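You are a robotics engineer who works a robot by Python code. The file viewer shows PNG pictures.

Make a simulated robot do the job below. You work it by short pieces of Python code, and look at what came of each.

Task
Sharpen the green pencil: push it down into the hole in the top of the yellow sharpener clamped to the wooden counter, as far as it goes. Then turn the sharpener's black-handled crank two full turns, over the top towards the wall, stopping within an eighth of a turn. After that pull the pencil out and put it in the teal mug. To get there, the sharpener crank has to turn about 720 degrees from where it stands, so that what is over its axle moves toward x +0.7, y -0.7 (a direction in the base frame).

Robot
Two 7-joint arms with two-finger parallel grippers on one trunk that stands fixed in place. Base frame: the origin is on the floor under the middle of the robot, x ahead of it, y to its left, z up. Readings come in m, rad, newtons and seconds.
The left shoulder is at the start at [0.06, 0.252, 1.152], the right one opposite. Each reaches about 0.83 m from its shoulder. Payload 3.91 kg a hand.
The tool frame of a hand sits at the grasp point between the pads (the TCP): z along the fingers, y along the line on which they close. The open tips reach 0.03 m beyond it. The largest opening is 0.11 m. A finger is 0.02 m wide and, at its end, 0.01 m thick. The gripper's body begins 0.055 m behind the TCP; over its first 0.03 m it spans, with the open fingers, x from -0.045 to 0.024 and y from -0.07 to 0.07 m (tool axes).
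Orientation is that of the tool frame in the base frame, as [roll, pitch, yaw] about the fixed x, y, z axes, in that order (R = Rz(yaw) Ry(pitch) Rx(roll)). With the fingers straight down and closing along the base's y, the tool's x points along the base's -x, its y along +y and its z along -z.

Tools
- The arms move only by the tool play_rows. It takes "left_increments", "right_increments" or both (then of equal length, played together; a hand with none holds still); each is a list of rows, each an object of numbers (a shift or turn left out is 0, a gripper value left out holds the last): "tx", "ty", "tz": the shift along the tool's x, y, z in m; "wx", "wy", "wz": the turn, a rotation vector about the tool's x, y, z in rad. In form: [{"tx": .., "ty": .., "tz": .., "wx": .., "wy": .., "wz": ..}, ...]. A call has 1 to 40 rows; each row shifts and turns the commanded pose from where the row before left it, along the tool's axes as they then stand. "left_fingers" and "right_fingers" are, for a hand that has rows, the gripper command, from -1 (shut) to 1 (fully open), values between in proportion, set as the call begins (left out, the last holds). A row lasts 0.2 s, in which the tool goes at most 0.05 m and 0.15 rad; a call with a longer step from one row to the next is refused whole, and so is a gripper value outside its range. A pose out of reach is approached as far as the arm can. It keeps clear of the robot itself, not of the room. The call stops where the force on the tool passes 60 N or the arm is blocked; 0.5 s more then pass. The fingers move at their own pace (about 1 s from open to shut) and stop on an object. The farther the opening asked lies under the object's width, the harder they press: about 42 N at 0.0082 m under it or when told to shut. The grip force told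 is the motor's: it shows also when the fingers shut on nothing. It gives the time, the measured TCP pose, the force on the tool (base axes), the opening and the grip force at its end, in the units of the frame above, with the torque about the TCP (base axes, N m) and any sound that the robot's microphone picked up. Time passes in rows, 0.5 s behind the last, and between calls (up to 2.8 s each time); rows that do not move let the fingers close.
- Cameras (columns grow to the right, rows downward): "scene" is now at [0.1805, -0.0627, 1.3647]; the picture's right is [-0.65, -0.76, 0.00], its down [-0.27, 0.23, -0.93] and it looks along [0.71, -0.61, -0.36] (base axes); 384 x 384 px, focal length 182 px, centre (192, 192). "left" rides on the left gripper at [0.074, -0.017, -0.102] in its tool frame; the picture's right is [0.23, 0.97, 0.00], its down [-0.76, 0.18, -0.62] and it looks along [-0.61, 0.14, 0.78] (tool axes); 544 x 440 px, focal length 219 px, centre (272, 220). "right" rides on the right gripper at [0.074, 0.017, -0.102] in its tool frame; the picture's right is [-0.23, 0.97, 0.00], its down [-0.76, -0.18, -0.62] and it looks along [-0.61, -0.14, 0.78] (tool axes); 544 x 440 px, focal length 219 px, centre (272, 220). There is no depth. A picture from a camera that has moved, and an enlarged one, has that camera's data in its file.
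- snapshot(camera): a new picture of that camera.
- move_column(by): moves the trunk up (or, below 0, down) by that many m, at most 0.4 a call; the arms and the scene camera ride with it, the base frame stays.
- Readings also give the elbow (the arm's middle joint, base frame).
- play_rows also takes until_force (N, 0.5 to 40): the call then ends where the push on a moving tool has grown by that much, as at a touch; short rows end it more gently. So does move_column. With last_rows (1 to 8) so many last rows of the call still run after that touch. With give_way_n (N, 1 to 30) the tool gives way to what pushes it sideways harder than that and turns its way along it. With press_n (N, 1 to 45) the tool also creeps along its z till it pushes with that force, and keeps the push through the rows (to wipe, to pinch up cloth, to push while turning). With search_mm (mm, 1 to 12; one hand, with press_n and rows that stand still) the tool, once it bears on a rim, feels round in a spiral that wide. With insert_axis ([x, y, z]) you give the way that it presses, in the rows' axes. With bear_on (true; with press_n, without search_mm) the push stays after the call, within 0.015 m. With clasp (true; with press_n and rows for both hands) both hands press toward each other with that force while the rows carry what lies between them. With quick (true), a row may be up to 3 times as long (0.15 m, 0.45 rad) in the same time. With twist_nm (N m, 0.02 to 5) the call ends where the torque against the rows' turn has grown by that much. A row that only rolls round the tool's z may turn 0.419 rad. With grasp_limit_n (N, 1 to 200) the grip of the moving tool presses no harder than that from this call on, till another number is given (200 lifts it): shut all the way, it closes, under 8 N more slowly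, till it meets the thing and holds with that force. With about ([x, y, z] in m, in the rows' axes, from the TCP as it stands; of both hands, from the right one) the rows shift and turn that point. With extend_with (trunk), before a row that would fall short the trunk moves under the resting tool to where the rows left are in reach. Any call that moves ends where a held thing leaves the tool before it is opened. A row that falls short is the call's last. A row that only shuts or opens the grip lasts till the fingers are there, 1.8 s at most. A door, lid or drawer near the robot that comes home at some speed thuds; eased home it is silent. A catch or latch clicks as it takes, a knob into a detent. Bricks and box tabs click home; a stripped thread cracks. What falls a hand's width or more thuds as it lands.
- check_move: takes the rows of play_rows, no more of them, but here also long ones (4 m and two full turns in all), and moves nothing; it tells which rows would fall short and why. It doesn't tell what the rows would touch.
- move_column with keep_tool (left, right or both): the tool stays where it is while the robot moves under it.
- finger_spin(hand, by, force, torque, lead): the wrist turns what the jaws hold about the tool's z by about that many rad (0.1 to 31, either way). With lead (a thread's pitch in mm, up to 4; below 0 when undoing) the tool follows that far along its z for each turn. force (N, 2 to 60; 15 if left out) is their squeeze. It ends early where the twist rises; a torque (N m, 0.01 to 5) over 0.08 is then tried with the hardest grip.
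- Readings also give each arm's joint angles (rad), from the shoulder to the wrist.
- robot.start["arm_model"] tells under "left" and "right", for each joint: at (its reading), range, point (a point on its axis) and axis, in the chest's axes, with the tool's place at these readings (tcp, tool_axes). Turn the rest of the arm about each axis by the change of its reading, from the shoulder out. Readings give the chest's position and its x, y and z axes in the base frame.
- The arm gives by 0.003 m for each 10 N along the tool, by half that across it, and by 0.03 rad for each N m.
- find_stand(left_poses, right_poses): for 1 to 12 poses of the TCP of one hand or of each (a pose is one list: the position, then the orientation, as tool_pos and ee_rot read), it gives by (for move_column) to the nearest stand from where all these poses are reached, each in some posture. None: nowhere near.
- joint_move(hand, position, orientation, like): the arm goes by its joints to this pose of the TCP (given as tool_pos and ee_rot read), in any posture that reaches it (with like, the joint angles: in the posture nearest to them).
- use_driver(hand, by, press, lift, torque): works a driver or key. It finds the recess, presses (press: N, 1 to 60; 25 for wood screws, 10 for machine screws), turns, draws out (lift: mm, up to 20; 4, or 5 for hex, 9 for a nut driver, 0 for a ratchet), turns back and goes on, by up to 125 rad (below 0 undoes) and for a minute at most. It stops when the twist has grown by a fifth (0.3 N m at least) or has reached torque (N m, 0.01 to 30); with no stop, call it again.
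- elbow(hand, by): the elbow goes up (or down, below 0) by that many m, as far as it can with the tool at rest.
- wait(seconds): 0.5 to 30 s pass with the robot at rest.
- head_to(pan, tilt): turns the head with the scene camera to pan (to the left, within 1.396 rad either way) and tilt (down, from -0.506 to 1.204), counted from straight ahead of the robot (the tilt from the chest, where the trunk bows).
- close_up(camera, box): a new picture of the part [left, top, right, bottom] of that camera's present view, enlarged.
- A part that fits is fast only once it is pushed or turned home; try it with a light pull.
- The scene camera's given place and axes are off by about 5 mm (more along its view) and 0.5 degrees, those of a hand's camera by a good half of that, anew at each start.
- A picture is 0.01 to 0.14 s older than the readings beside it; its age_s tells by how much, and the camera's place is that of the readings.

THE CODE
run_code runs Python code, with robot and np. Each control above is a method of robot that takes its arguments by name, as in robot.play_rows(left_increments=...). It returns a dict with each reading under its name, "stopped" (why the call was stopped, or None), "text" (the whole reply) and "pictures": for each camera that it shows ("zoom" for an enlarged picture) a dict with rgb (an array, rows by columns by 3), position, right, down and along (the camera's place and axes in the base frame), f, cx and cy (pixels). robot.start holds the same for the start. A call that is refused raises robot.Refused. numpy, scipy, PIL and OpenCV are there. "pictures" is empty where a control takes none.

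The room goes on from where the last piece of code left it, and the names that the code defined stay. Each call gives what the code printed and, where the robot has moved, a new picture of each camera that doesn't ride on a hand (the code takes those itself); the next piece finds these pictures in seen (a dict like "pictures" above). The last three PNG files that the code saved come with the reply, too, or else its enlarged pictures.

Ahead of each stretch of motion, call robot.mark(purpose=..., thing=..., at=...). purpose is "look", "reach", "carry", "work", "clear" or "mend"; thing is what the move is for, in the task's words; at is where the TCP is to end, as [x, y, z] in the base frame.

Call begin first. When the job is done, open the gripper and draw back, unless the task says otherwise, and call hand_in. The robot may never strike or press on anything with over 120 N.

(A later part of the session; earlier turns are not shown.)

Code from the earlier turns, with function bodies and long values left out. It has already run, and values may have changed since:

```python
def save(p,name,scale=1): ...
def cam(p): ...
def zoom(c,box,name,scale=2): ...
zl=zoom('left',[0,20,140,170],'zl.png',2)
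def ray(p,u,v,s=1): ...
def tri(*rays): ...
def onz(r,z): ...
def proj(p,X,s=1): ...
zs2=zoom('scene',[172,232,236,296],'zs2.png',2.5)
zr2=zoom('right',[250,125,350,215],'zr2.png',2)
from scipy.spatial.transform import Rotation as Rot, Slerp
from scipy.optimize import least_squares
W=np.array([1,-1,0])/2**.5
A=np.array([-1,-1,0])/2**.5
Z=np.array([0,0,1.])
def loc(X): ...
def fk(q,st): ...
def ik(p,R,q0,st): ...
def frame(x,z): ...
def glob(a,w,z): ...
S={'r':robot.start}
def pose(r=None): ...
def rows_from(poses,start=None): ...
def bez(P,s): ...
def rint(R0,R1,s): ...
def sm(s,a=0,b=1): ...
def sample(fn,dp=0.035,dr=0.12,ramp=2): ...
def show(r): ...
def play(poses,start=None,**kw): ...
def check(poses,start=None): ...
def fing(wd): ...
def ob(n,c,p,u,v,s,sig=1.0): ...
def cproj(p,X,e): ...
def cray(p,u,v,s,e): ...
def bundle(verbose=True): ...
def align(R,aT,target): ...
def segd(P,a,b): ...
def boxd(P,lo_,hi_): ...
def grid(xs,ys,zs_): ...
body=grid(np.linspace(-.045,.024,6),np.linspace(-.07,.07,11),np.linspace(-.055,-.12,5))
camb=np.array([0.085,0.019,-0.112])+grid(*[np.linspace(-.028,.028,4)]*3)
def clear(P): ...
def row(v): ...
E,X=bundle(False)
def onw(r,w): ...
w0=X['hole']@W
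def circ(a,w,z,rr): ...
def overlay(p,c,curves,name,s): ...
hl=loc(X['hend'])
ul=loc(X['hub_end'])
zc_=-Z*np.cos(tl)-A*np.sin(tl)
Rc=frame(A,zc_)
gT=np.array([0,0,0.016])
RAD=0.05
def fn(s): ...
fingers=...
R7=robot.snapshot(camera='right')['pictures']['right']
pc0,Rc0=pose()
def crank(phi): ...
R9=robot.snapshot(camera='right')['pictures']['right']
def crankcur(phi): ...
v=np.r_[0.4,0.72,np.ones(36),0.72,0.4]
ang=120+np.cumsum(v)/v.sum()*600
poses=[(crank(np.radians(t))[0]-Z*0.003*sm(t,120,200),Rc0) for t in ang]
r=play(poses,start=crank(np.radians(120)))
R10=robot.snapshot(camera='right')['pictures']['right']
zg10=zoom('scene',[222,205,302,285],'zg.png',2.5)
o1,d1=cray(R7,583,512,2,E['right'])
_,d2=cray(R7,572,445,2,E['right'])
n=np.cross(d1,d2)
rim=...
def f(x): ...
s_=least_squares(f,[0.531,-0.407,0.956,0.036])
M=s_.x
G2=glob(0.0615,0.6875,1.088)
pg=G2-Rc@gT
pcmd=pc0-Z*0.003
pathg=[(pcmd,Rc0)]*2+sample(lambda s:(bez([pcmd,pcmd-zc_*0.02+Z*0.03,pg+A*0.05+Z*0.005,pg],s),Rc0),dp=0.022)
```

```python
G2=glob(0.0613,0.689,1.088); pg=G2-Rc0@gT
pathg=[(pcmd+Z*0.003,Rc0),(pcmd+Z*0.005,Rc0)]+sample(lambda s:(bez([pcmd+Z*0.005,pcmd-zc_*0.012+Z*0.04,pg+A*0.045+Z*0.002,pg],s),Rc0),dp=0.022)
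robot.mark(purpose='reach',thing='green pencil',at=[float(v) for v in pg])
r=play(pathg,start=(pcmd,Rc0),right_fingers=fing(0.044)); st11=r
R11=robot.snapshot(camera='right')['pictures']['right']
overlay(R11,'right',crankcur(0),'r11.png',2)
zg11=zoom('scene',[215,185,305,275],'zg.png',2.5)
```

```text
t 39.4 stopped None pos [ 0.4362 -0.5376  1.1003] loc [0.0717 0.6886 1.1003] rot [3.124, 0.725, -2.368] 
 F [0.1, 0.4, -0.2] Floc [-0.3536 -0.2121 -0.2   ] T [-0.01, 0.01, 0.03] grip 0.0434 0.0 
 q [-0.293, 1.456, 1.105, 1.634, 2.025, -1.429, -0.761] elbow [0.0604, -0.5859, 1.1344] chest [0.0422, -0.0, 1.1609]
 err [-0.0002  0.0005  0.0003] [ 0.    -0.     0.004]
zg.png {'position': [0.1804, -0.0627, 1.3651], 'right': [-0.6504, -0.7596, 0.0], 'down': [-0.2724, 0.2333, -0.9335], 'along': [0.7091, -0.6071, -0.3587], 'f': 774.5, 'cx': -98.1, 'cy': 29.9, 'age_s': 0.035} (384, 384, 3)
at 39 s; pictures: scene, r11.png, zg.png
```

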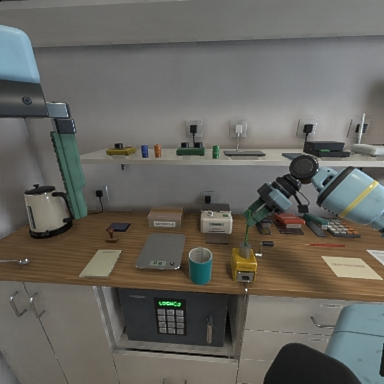

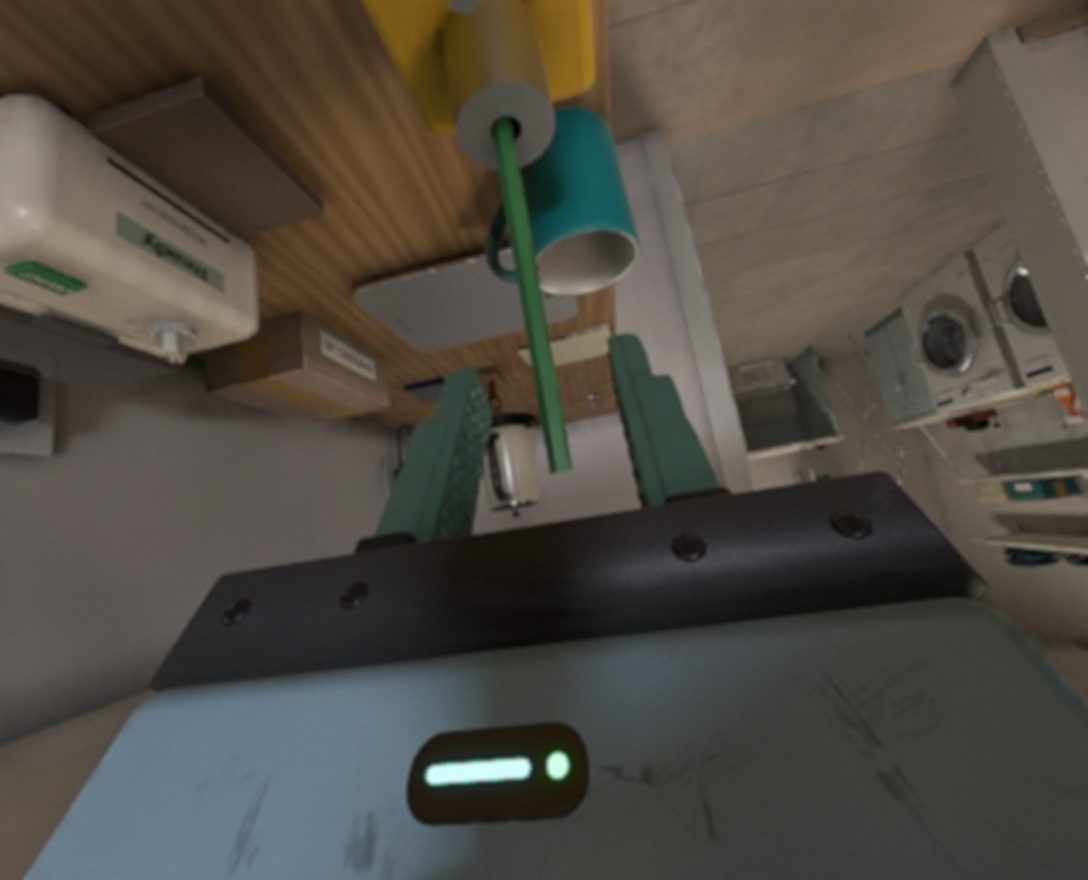

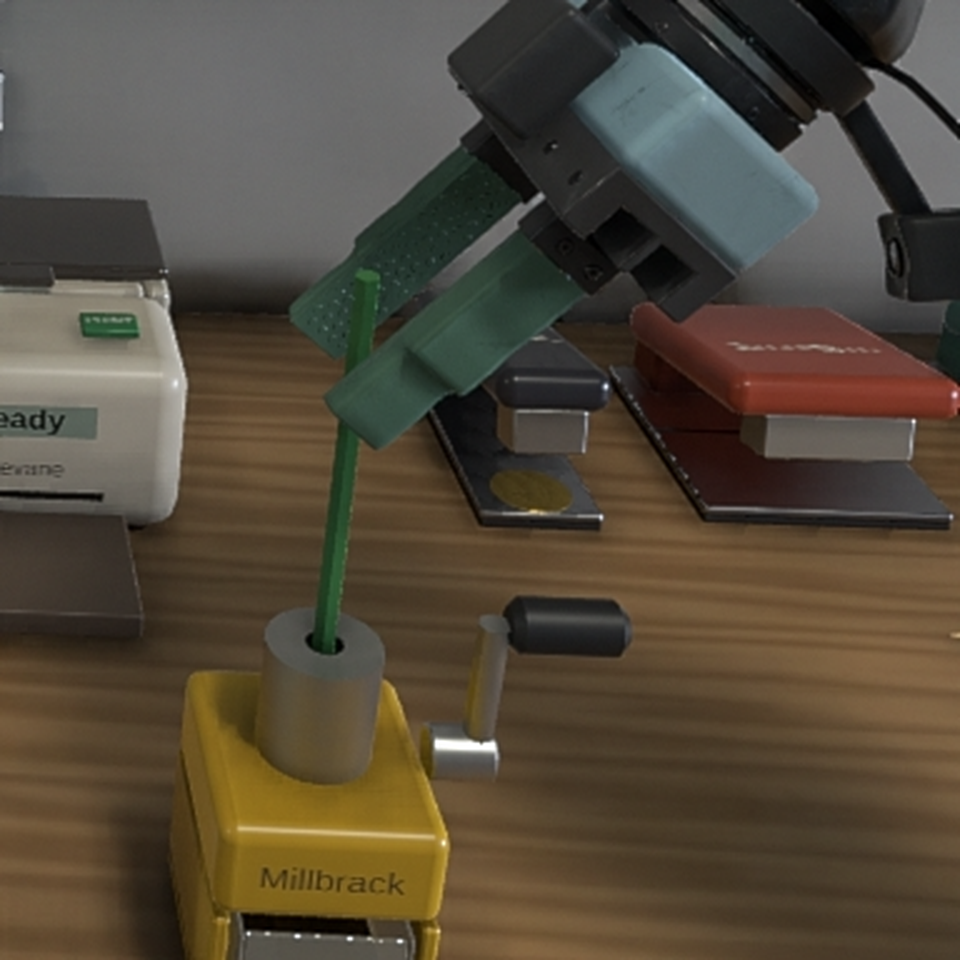

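```python
print('mug seen',loc(onz(cray(R11,584,262,2,E['right']),0.9565)))
r=robot.play_rows(right_increments=[{}],right_fingers=-1,grasp_limit_n=30); S['r']=r; show(r); st12=r
p12,R12=pose()
if r['right_grip_width']>0.003:
    robot.mark(purpose='work',thing='green pencil out of the sharpener',at=[float(v) for v in p12+Z*0.06])
    r=play([(p12+Z*z,R12) for z in (0.003,0.009,0.018,0.030,0.042,0.053,0.060)]); st13=r
R13=robot.snapshot(camera='right')['pictures']['right']; save(R13,'r13.png',2)
zg13=zoom('scene',[180,170,300,290],'zg.png',2.5)
```

```text
mug seen [-0.083   0.6647  0.9565]
t 41.5 stopped None pos [ 0.4362 -0.5375  1.1006] loc [0.0716 0.6885 1.1006] rot [3.124, 0.725, -2.368] 
 F [-0.6, -0.2, 0.3] Floc [ 0.5657 -0.2828  0.3   ] T [-0.02, 0.02, 0.0] grip 0.0053 26.8 
 q [-0.293, 1.456, 1.105, 1.634, 2.025, -1.429, -0.761] elbow [0.0604, -0.5859, 1.1344] chest [0.0422, -0.0, 1.1609]
t 43.3 stopped None pos [ 0.4351 -0.537   1.1605] loc [0.0721 0.6874 1.1605] rot [3.124, 0.725, -2.368] 
 F [-0.2, -0.4, 0.0] Floc [0.4243 0.1414 0.    ] T [0.01, -0.01, 0.01] grip 0.0053 25.9 
 q [-0.216, 1.536, 1.157, 1.564, 2.053, -1.541, -0.698] elbow [0.0775, -0.5863, 1.1562] chest [0.0422, 0.0001, 1.1609]
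 err [-0.0011  0.0005 -0.0001] [0. 0. 0.]
zg.png {'position': [0.1804, -0.0626, 1.3651], 'right': [-0.6504, -0.7596, 0.0001], 'down': [-0.2724, 0.2332, -0.9335], 'along': [0.7091, -0.6072, -0.3586], 'f': 580.8, 'cx': 38.4, 'cy': 70.4, 'age_s': 0.024} (384, 384, 3)
at 43 s; pictures: scene, r13.png, zg.png
```

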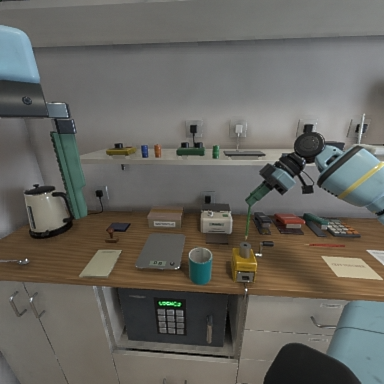

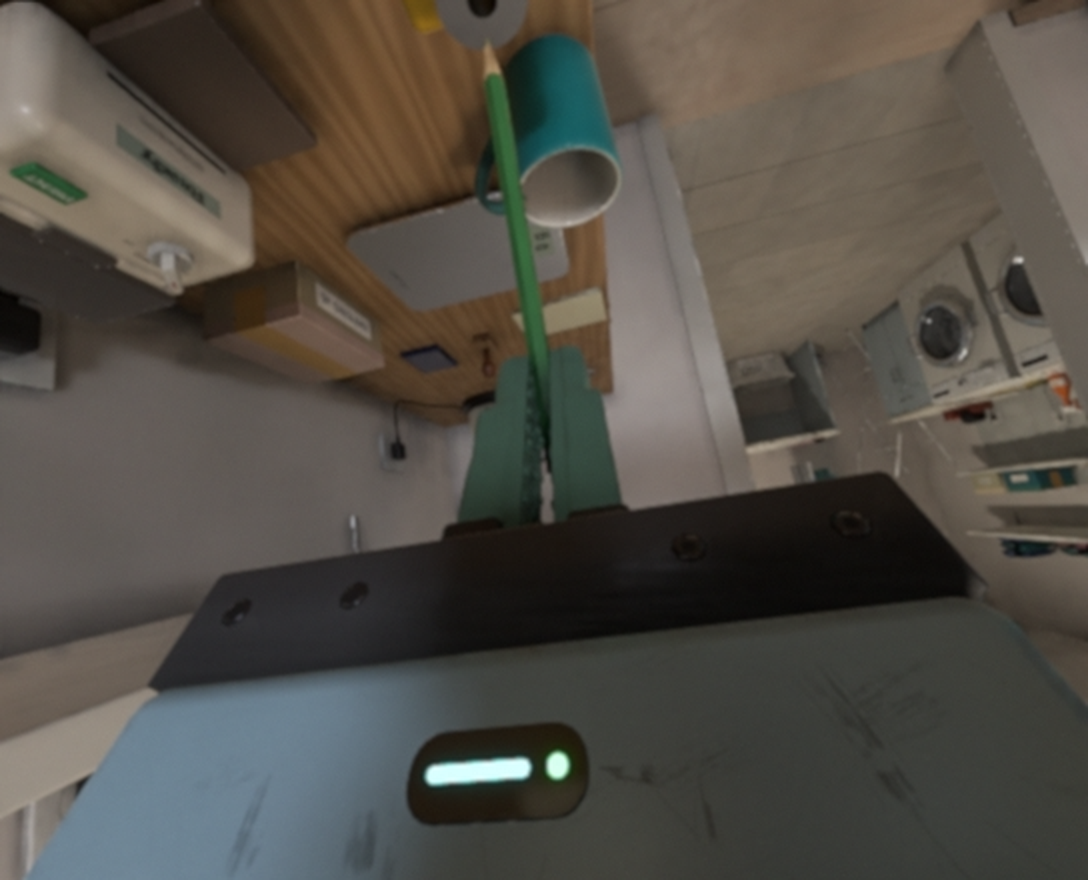

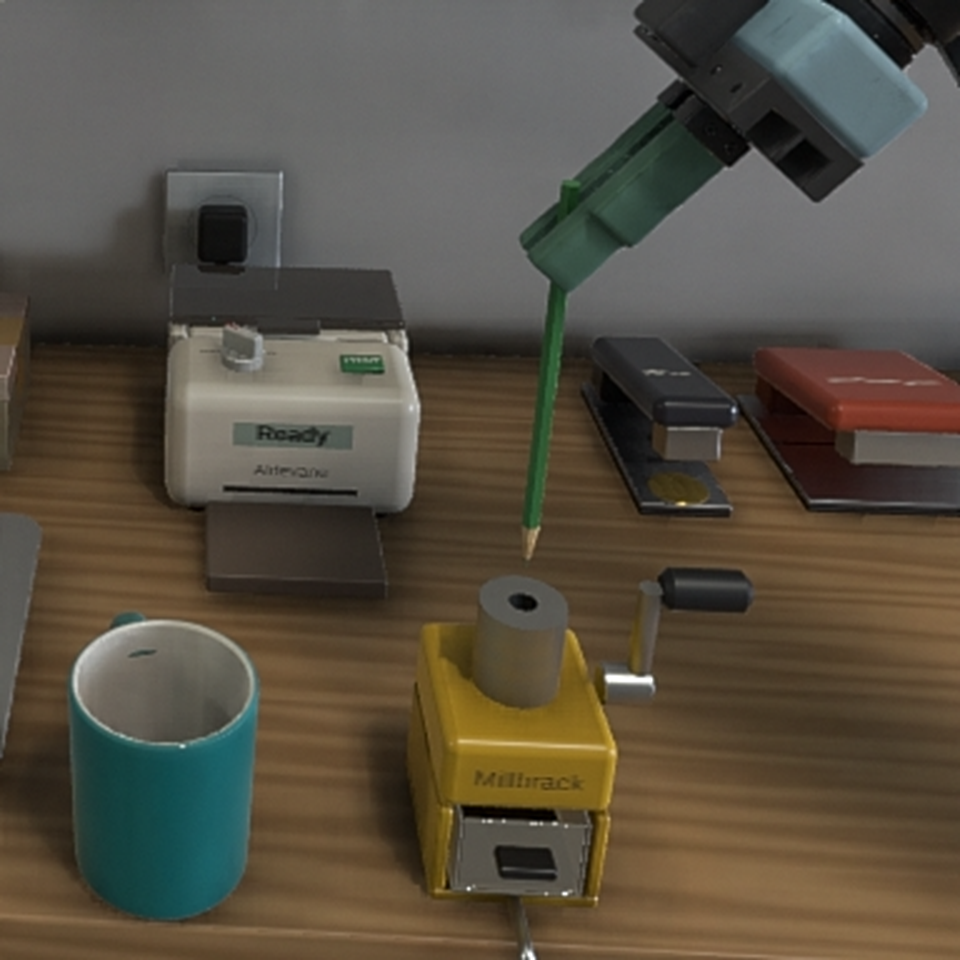

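```python
p13,R13t=pose()
tp,res=tri(cray(zg13,528,562,2.5,E['scene']),cray(R13,487,38,2,E['right'])); bt=onw(cray(zg13,571,184,2.5,E['scene']),0.6877)
print(loc(tp),res,loc(bt),np.linalg.norm(tp-bt),'mug',loc(onz(cray(R13,568,185,2,E['right']),0.9565)))
tT=R13t.T@(tp-p13); bT=R13t.T@(bt-p13)
mc=glob(-0.088,0.6645,0)
Rm=Rot.from_rotvec(-W*np.radians(24)).as_matrix()@R13t
tend=mc+A*0.021+Z*0.875
def fn(s):
    R=rint(R13t,Rm,sm(s,0.05,0.95)); T=bez([tp,mc+A*0.02+Z*1.02,mc-A*0.045+Z*1.02,mc+A*0.002+Z*0.93,tend],s); return T-R@tT,R
pathm=sample(fn,dp=0.028)
def mugclear(P):
    rr=np.linalg.norm(P[:,:2]-mc[:2],axis=1); return np.hypot(np.maximum(0,np.abs(rr-0.038)-0.002),np.maximum(0,P[:,2]-0.957)).min()
for p,R in pathm+[(pathm[-1][0]-Z*0.012,Rm)]:
    pen=p+np.linspace(bT,tT,40)@R.T
    print(loc(p),'tip',loc(pen[-1]),'pen-mug',round(mugclear(pen),3),'fing-mug',round(mugclear(p+fingers@R.T),3),round(clear(p+body@R.T),3),round(clear(p+camb@R.T),3))
check(pathm)
```

```text
[0.0611 0.6886 1.0042] [0.0001 0.0001] [0.0601 0.6877 1.1719] 0.16770730032060074 mug [-0.0825  0.6654  0.9565]
[0.0634 0.6858 1.1615] tip [0.0525 0.687  1.0052] pen-mug 0.113 fing-mug 0.202 0.181 0.153
[0.0461 0.6827 1.1635] tip [0.0352 0.6839 1.0072] pen-mug 0.098 fing-mug 0.196 0.184 0.15
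[0.02   0.6785 1.166 ] tip [0.0098 0.6797 1.0096] pen-mug 0.079 fing-mug 0.189 0.189 0.15
[-0.0063  0.6748  1.1674] tip [-0.0141  0.676   1.0109] pen-mug 0.064 fing-mug 0.184 0.193 0.153
[-0.0326  0.6716  1.1673] tip [-0.0365  0.6728  1.0106] pen-mug 0.055 fing-mug 0.181 0.197 0.156
[-0.0589  0.6689  1.1646] tip [-0.057   0.6701  1.0079] pen-mug 0.051 fing-mug 0.177 0.203 0.161
[-0.0845  0.6667  1.158 ] tip [-0.0745  0.6679  1.0016] pen-mug 0.05 fing-mug 0.17 0.209 0.164
[-0.1076  0.665   1.1452] tip [-0.0874  0.6662  0.9897] pen-mug 0.047 fing-mug 0.157 0.213 0.162
[-0.1246  0.664   1.125 ] tip [-0.0931  0.6652  0.9715] pen-mug 0.034 fing-mug 0.137 0.21 0.157
[-0.133   0.6635  1.1   ] tip [-0.0915  0.6647  0.9489] pen-mug 0.028 fing-mug 0.112 0.201 0.145
[-0.1338  0.6633  1.0735] tip [-0.085   0.6645  0.9246] pen-mug 0.024 fing-mug 0.085 0.186 0.128
[-0.1292  0.6633  1.0474] tip [-0.0762  0.6645  0.8999] pen-mug 0.02 fing-mug 0.059 0.168 0.106
[-0.1236  0.6633  1.0306] tip [-0.07    0.6645  0.8833] pen-mug 0.018 fing-mug 0.042 0.155 0.09
[-0.1206  0.6633  1.0223] tip [-0.067   0.6645  0.875 ] pen-mug 0.015 fing-mug 0.033 0.148 0.081
[-0.1206  0.6633  1.0103] tip [-0.067   0.6645  0.863 ] pen-mug 0.013 fing-mug 0.021 0.142 0.071
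every row is in reach
at 43 s; pictures: scene
```

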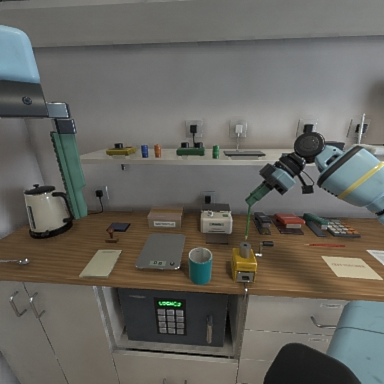

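```python
mc=glob(-0.086,0.6648,0); tend=mc+A*0.021+Z*0.880
pathm=sample(fn,dp=0.028)
robot.mark(purpose='carry',thing='green pencil to the teal mug',at=[float(v) for v in pathm[-1][0]-Z*0.011])
r=play(pathm)
p0,Rs=pose(); dn=Rs.T@(-Z)
if r['stopped'] is None and np.linalg.norm(r['right_contact_force'])<2.5:
    r=robot.play_rows(right_increments=[row(dn*0.0015)]*10,until_force=2); S['r']=r; show(r)
st14=r; p0,Rs=pose(); print('tip',loc(p0+Rs@tT))
R14=robot.snapshot(camera='right')['pictures']['right']; save(R14,'r14.png',2)
zg14=zoom('scene',[160,180,280,300],'zg.png',2.5)
```

```text
t 46.5 stopped None pos [ 0.5542 -0.3854  1.0267] loc [-0.1194  0.6644  1.0267] rot [3.135, 0.311, -2.367] 
 F [-0.1, -0.3, -0.2] Floc [ 0.2828  0.1414 -0.2   ] T [-0.03, -0.04, 0.0] grip 0.0053 26.2 
 q [-0.559, 2.077, 0.949, 1.602, 1.95, -1.166, -0.368] elbow [0.2242, -0.531, 1.2383] chest [0.0424, -0.0, 1.1606]
 err [ 0.0011 -0.     -0.0006] [-0.0007 -0.0074 -0.0033]
t 49.0 stopped stopped in row 10 (right hand): the force on the tool changed by as much as was asked; the commanded pose now lies on the row's line, as far along as the tool got pos [ 0.5531 -0.3852  1.0163] loc [-0.1187  0.6635  1.0163] rot [3.137, 0.311, -2.366] 
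 F [0.2, -0.2, 0.1] Floc [-0.      0.2828  0.1   ] T [0.02, 0.03, -0.01] grip 0.0053 25.7 
 q [-0.576, 2.075, 0.941, 1.607, 1.943, -1.141, -0.37] elbow [0.2251, -0.5348, 1.2328] chest [0.0423, 0.0001, 1.1606]
tip [-0.0658  0.6656  0.8688]
zg.png {'position': [0.1805, -0.0626, 1.3648], 'right': [-0.6504, -0.7596, 0.0], 'down': [-0.2724, 0.2332, -0.9335], 'along': [0.7091, -0.6072, -0.3586], 'f': 580.8, 'cx': 102.4, 'cy': 38.4, 'age_s': 0.035} (384, 384, 3)
at 49 s; pictures: scene, r14.png, zg.png
```

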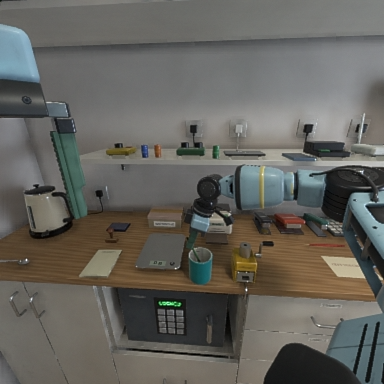

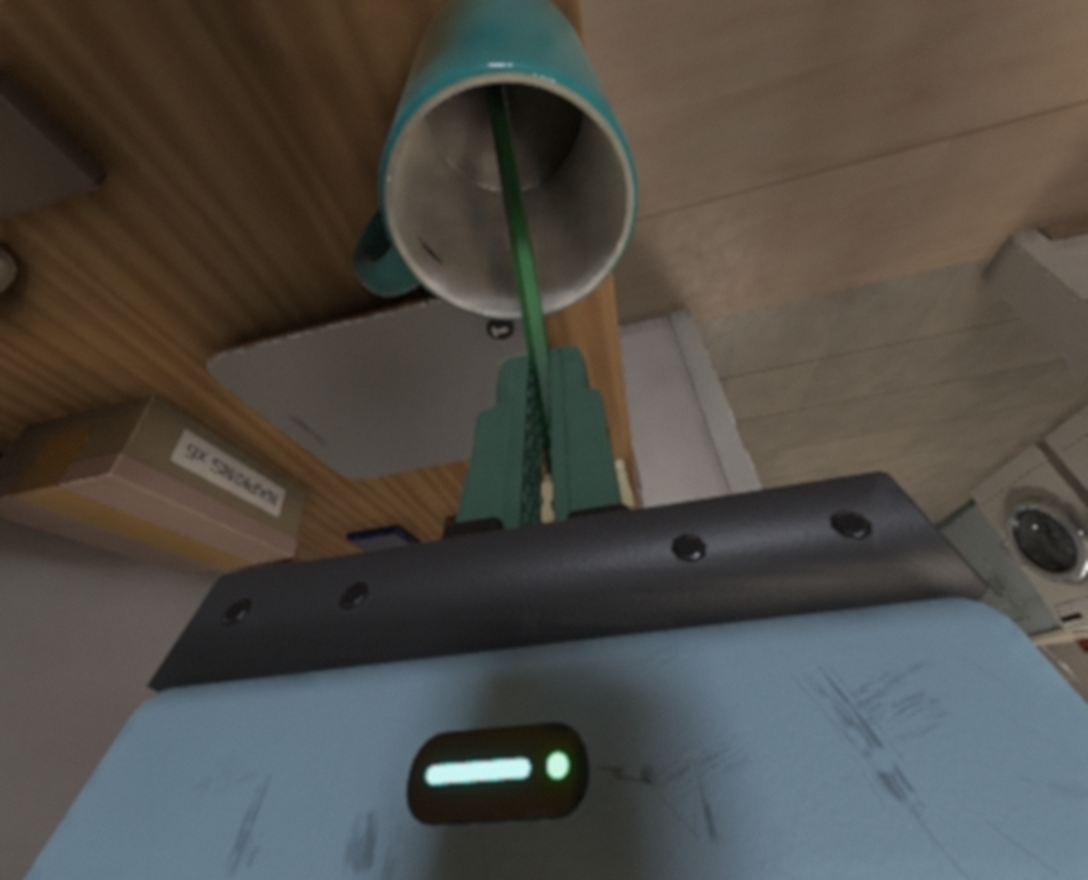

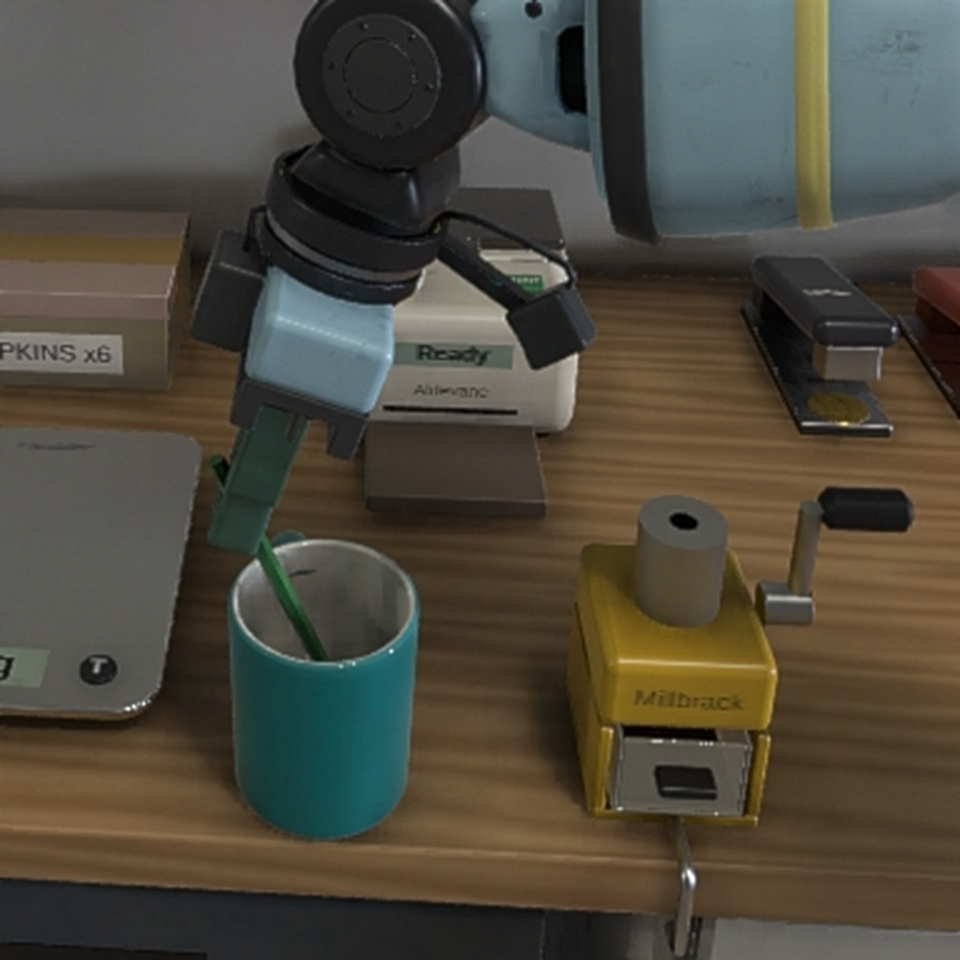

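```python
p0,Rs=pose(); pe=p0-Rs[:,2]*0.17-W*0.05
robot.mark(purpose='clear',thing='green pencil in the teal mug',at=[float(v) for v in pe])
r=play([(p0,Rs)]*3+sample(lambda s:(bez([p0,p0-Rs[:,2]*0.12,pe],s),Rs),dp=0.03),right_fingers=1)
print([l for l in r['text'].split('\n') if not l.startswith(('left_','right_','chest','head','trunk'))])
R15=robot.snapshot(camera='right')['pictures']['right']; save(R15,'r15.png',2)
zg15=zoom('scene',[170,195,285,310],'zg.png',2.5)
overlay(zg15,'scene',crankcur(0),'zo.png',2.5)
```

```text
t 52.6 stopped None pos [ 0.483  -0.3877  1.1787] loc [-0.0674  0.6157  1.1787] rot [3.137, 0.304, -2.367] 
 F [0.1, 0.3, 0.3] Floc [-0.2828 -0.1414  0.3   ] T [-0.03, -0.01, 0.0] grip 0.11 0.0 
 q [-0.199, 2.004, 1.004, 1.691, 2.049, -1.531, -0.272] elbow [0.1702, -0.5467, 1.2705] chest [0.0423, -0.0, 1.1606]
 err [ 0.0019 -0.0009  0.0006] [-0.0049  0.005  -0.001 ]
['time_s: 52.6', "right joints allow a turn about the tool's z of: [3.665, -2.793]"]
zg.png {'position': [0.1804, -0.0626, 1.3648], 'right': [-0.6504, -0.7596, 0.0], 'down': [-0.2724, 0.2332, -0.9335], 'along': [0.7091, -0.6072, -0.3586], 'f': 606.1, 'cx': 73.5, 'cy': -10.0, 'age_s': 0.042} (384, 384, 3)
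at 53 s; pictures: scene, r15.png, zg.png, zo.png
```

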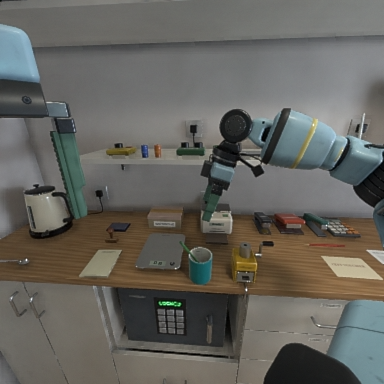

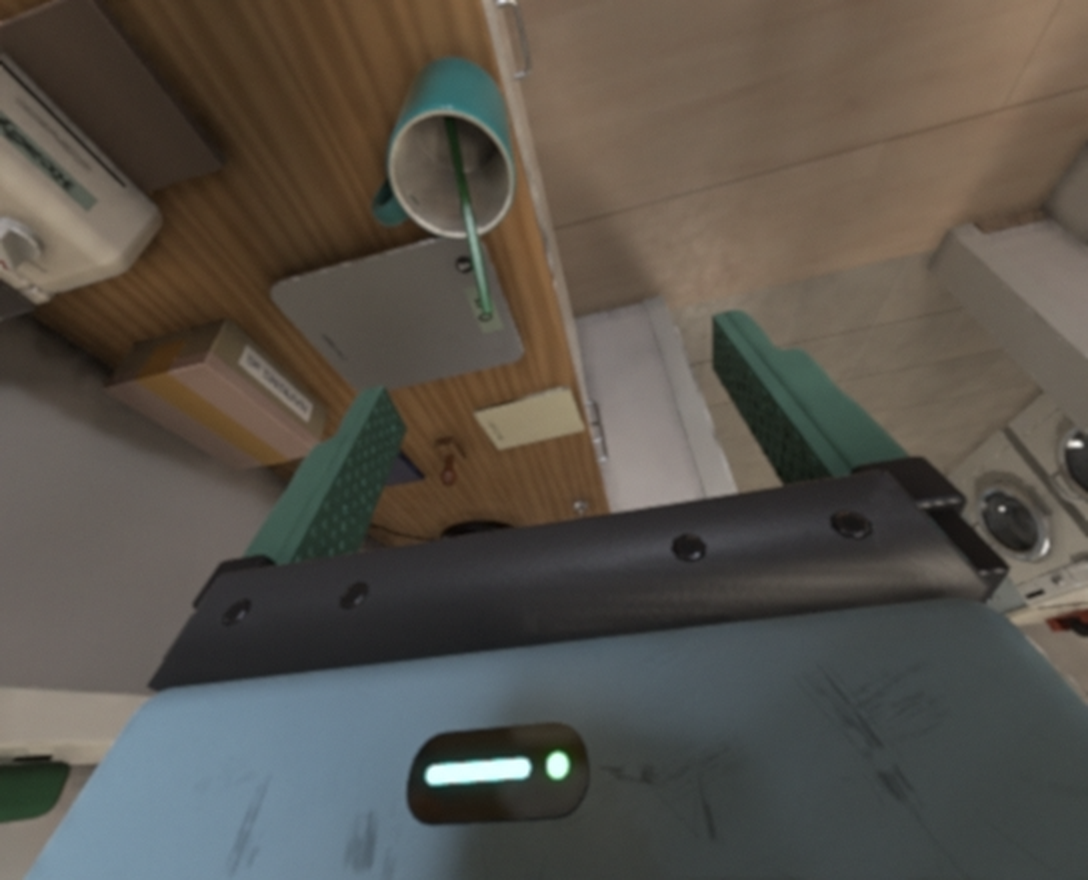

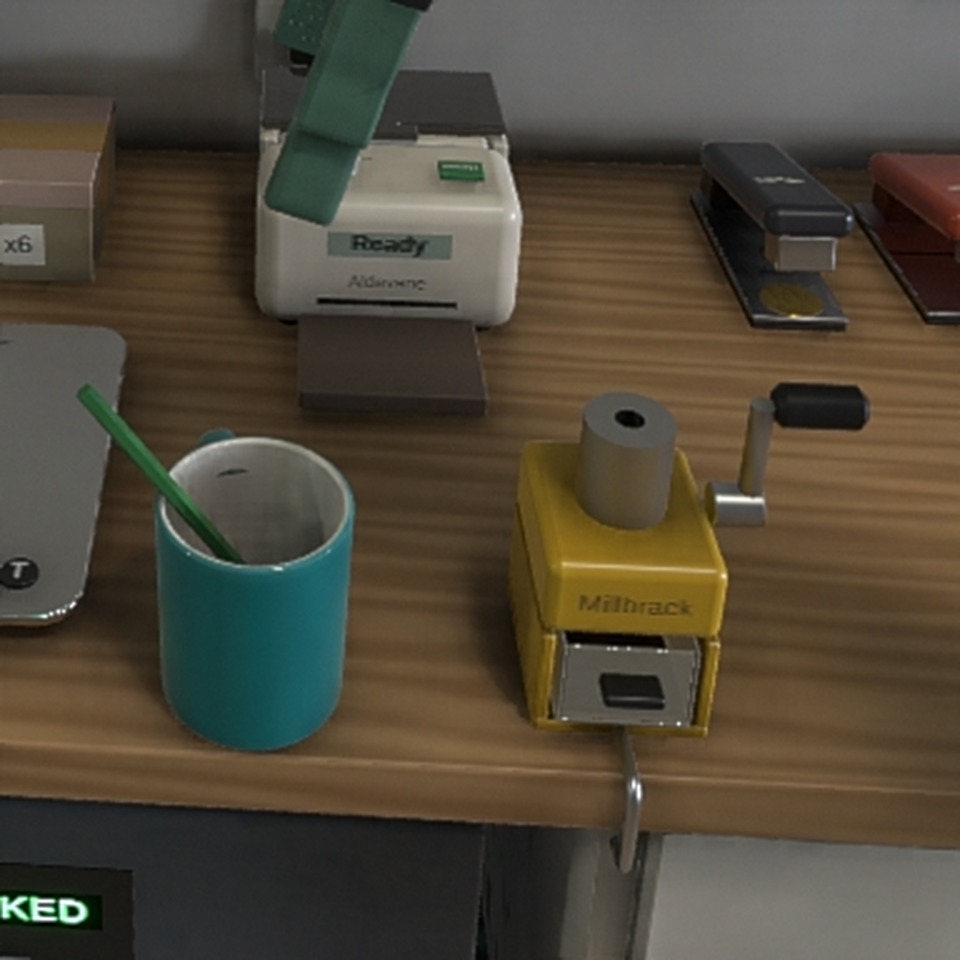

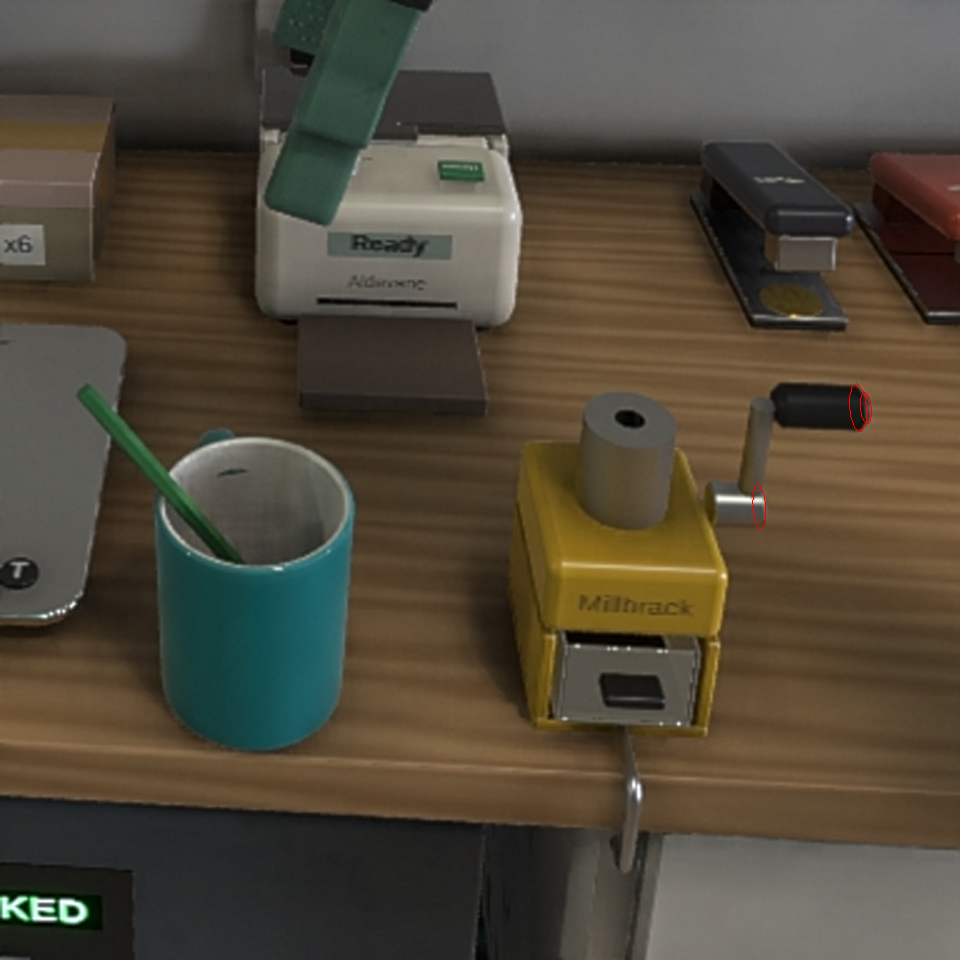

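Request:
hand_in()

```text
Handed in.
```

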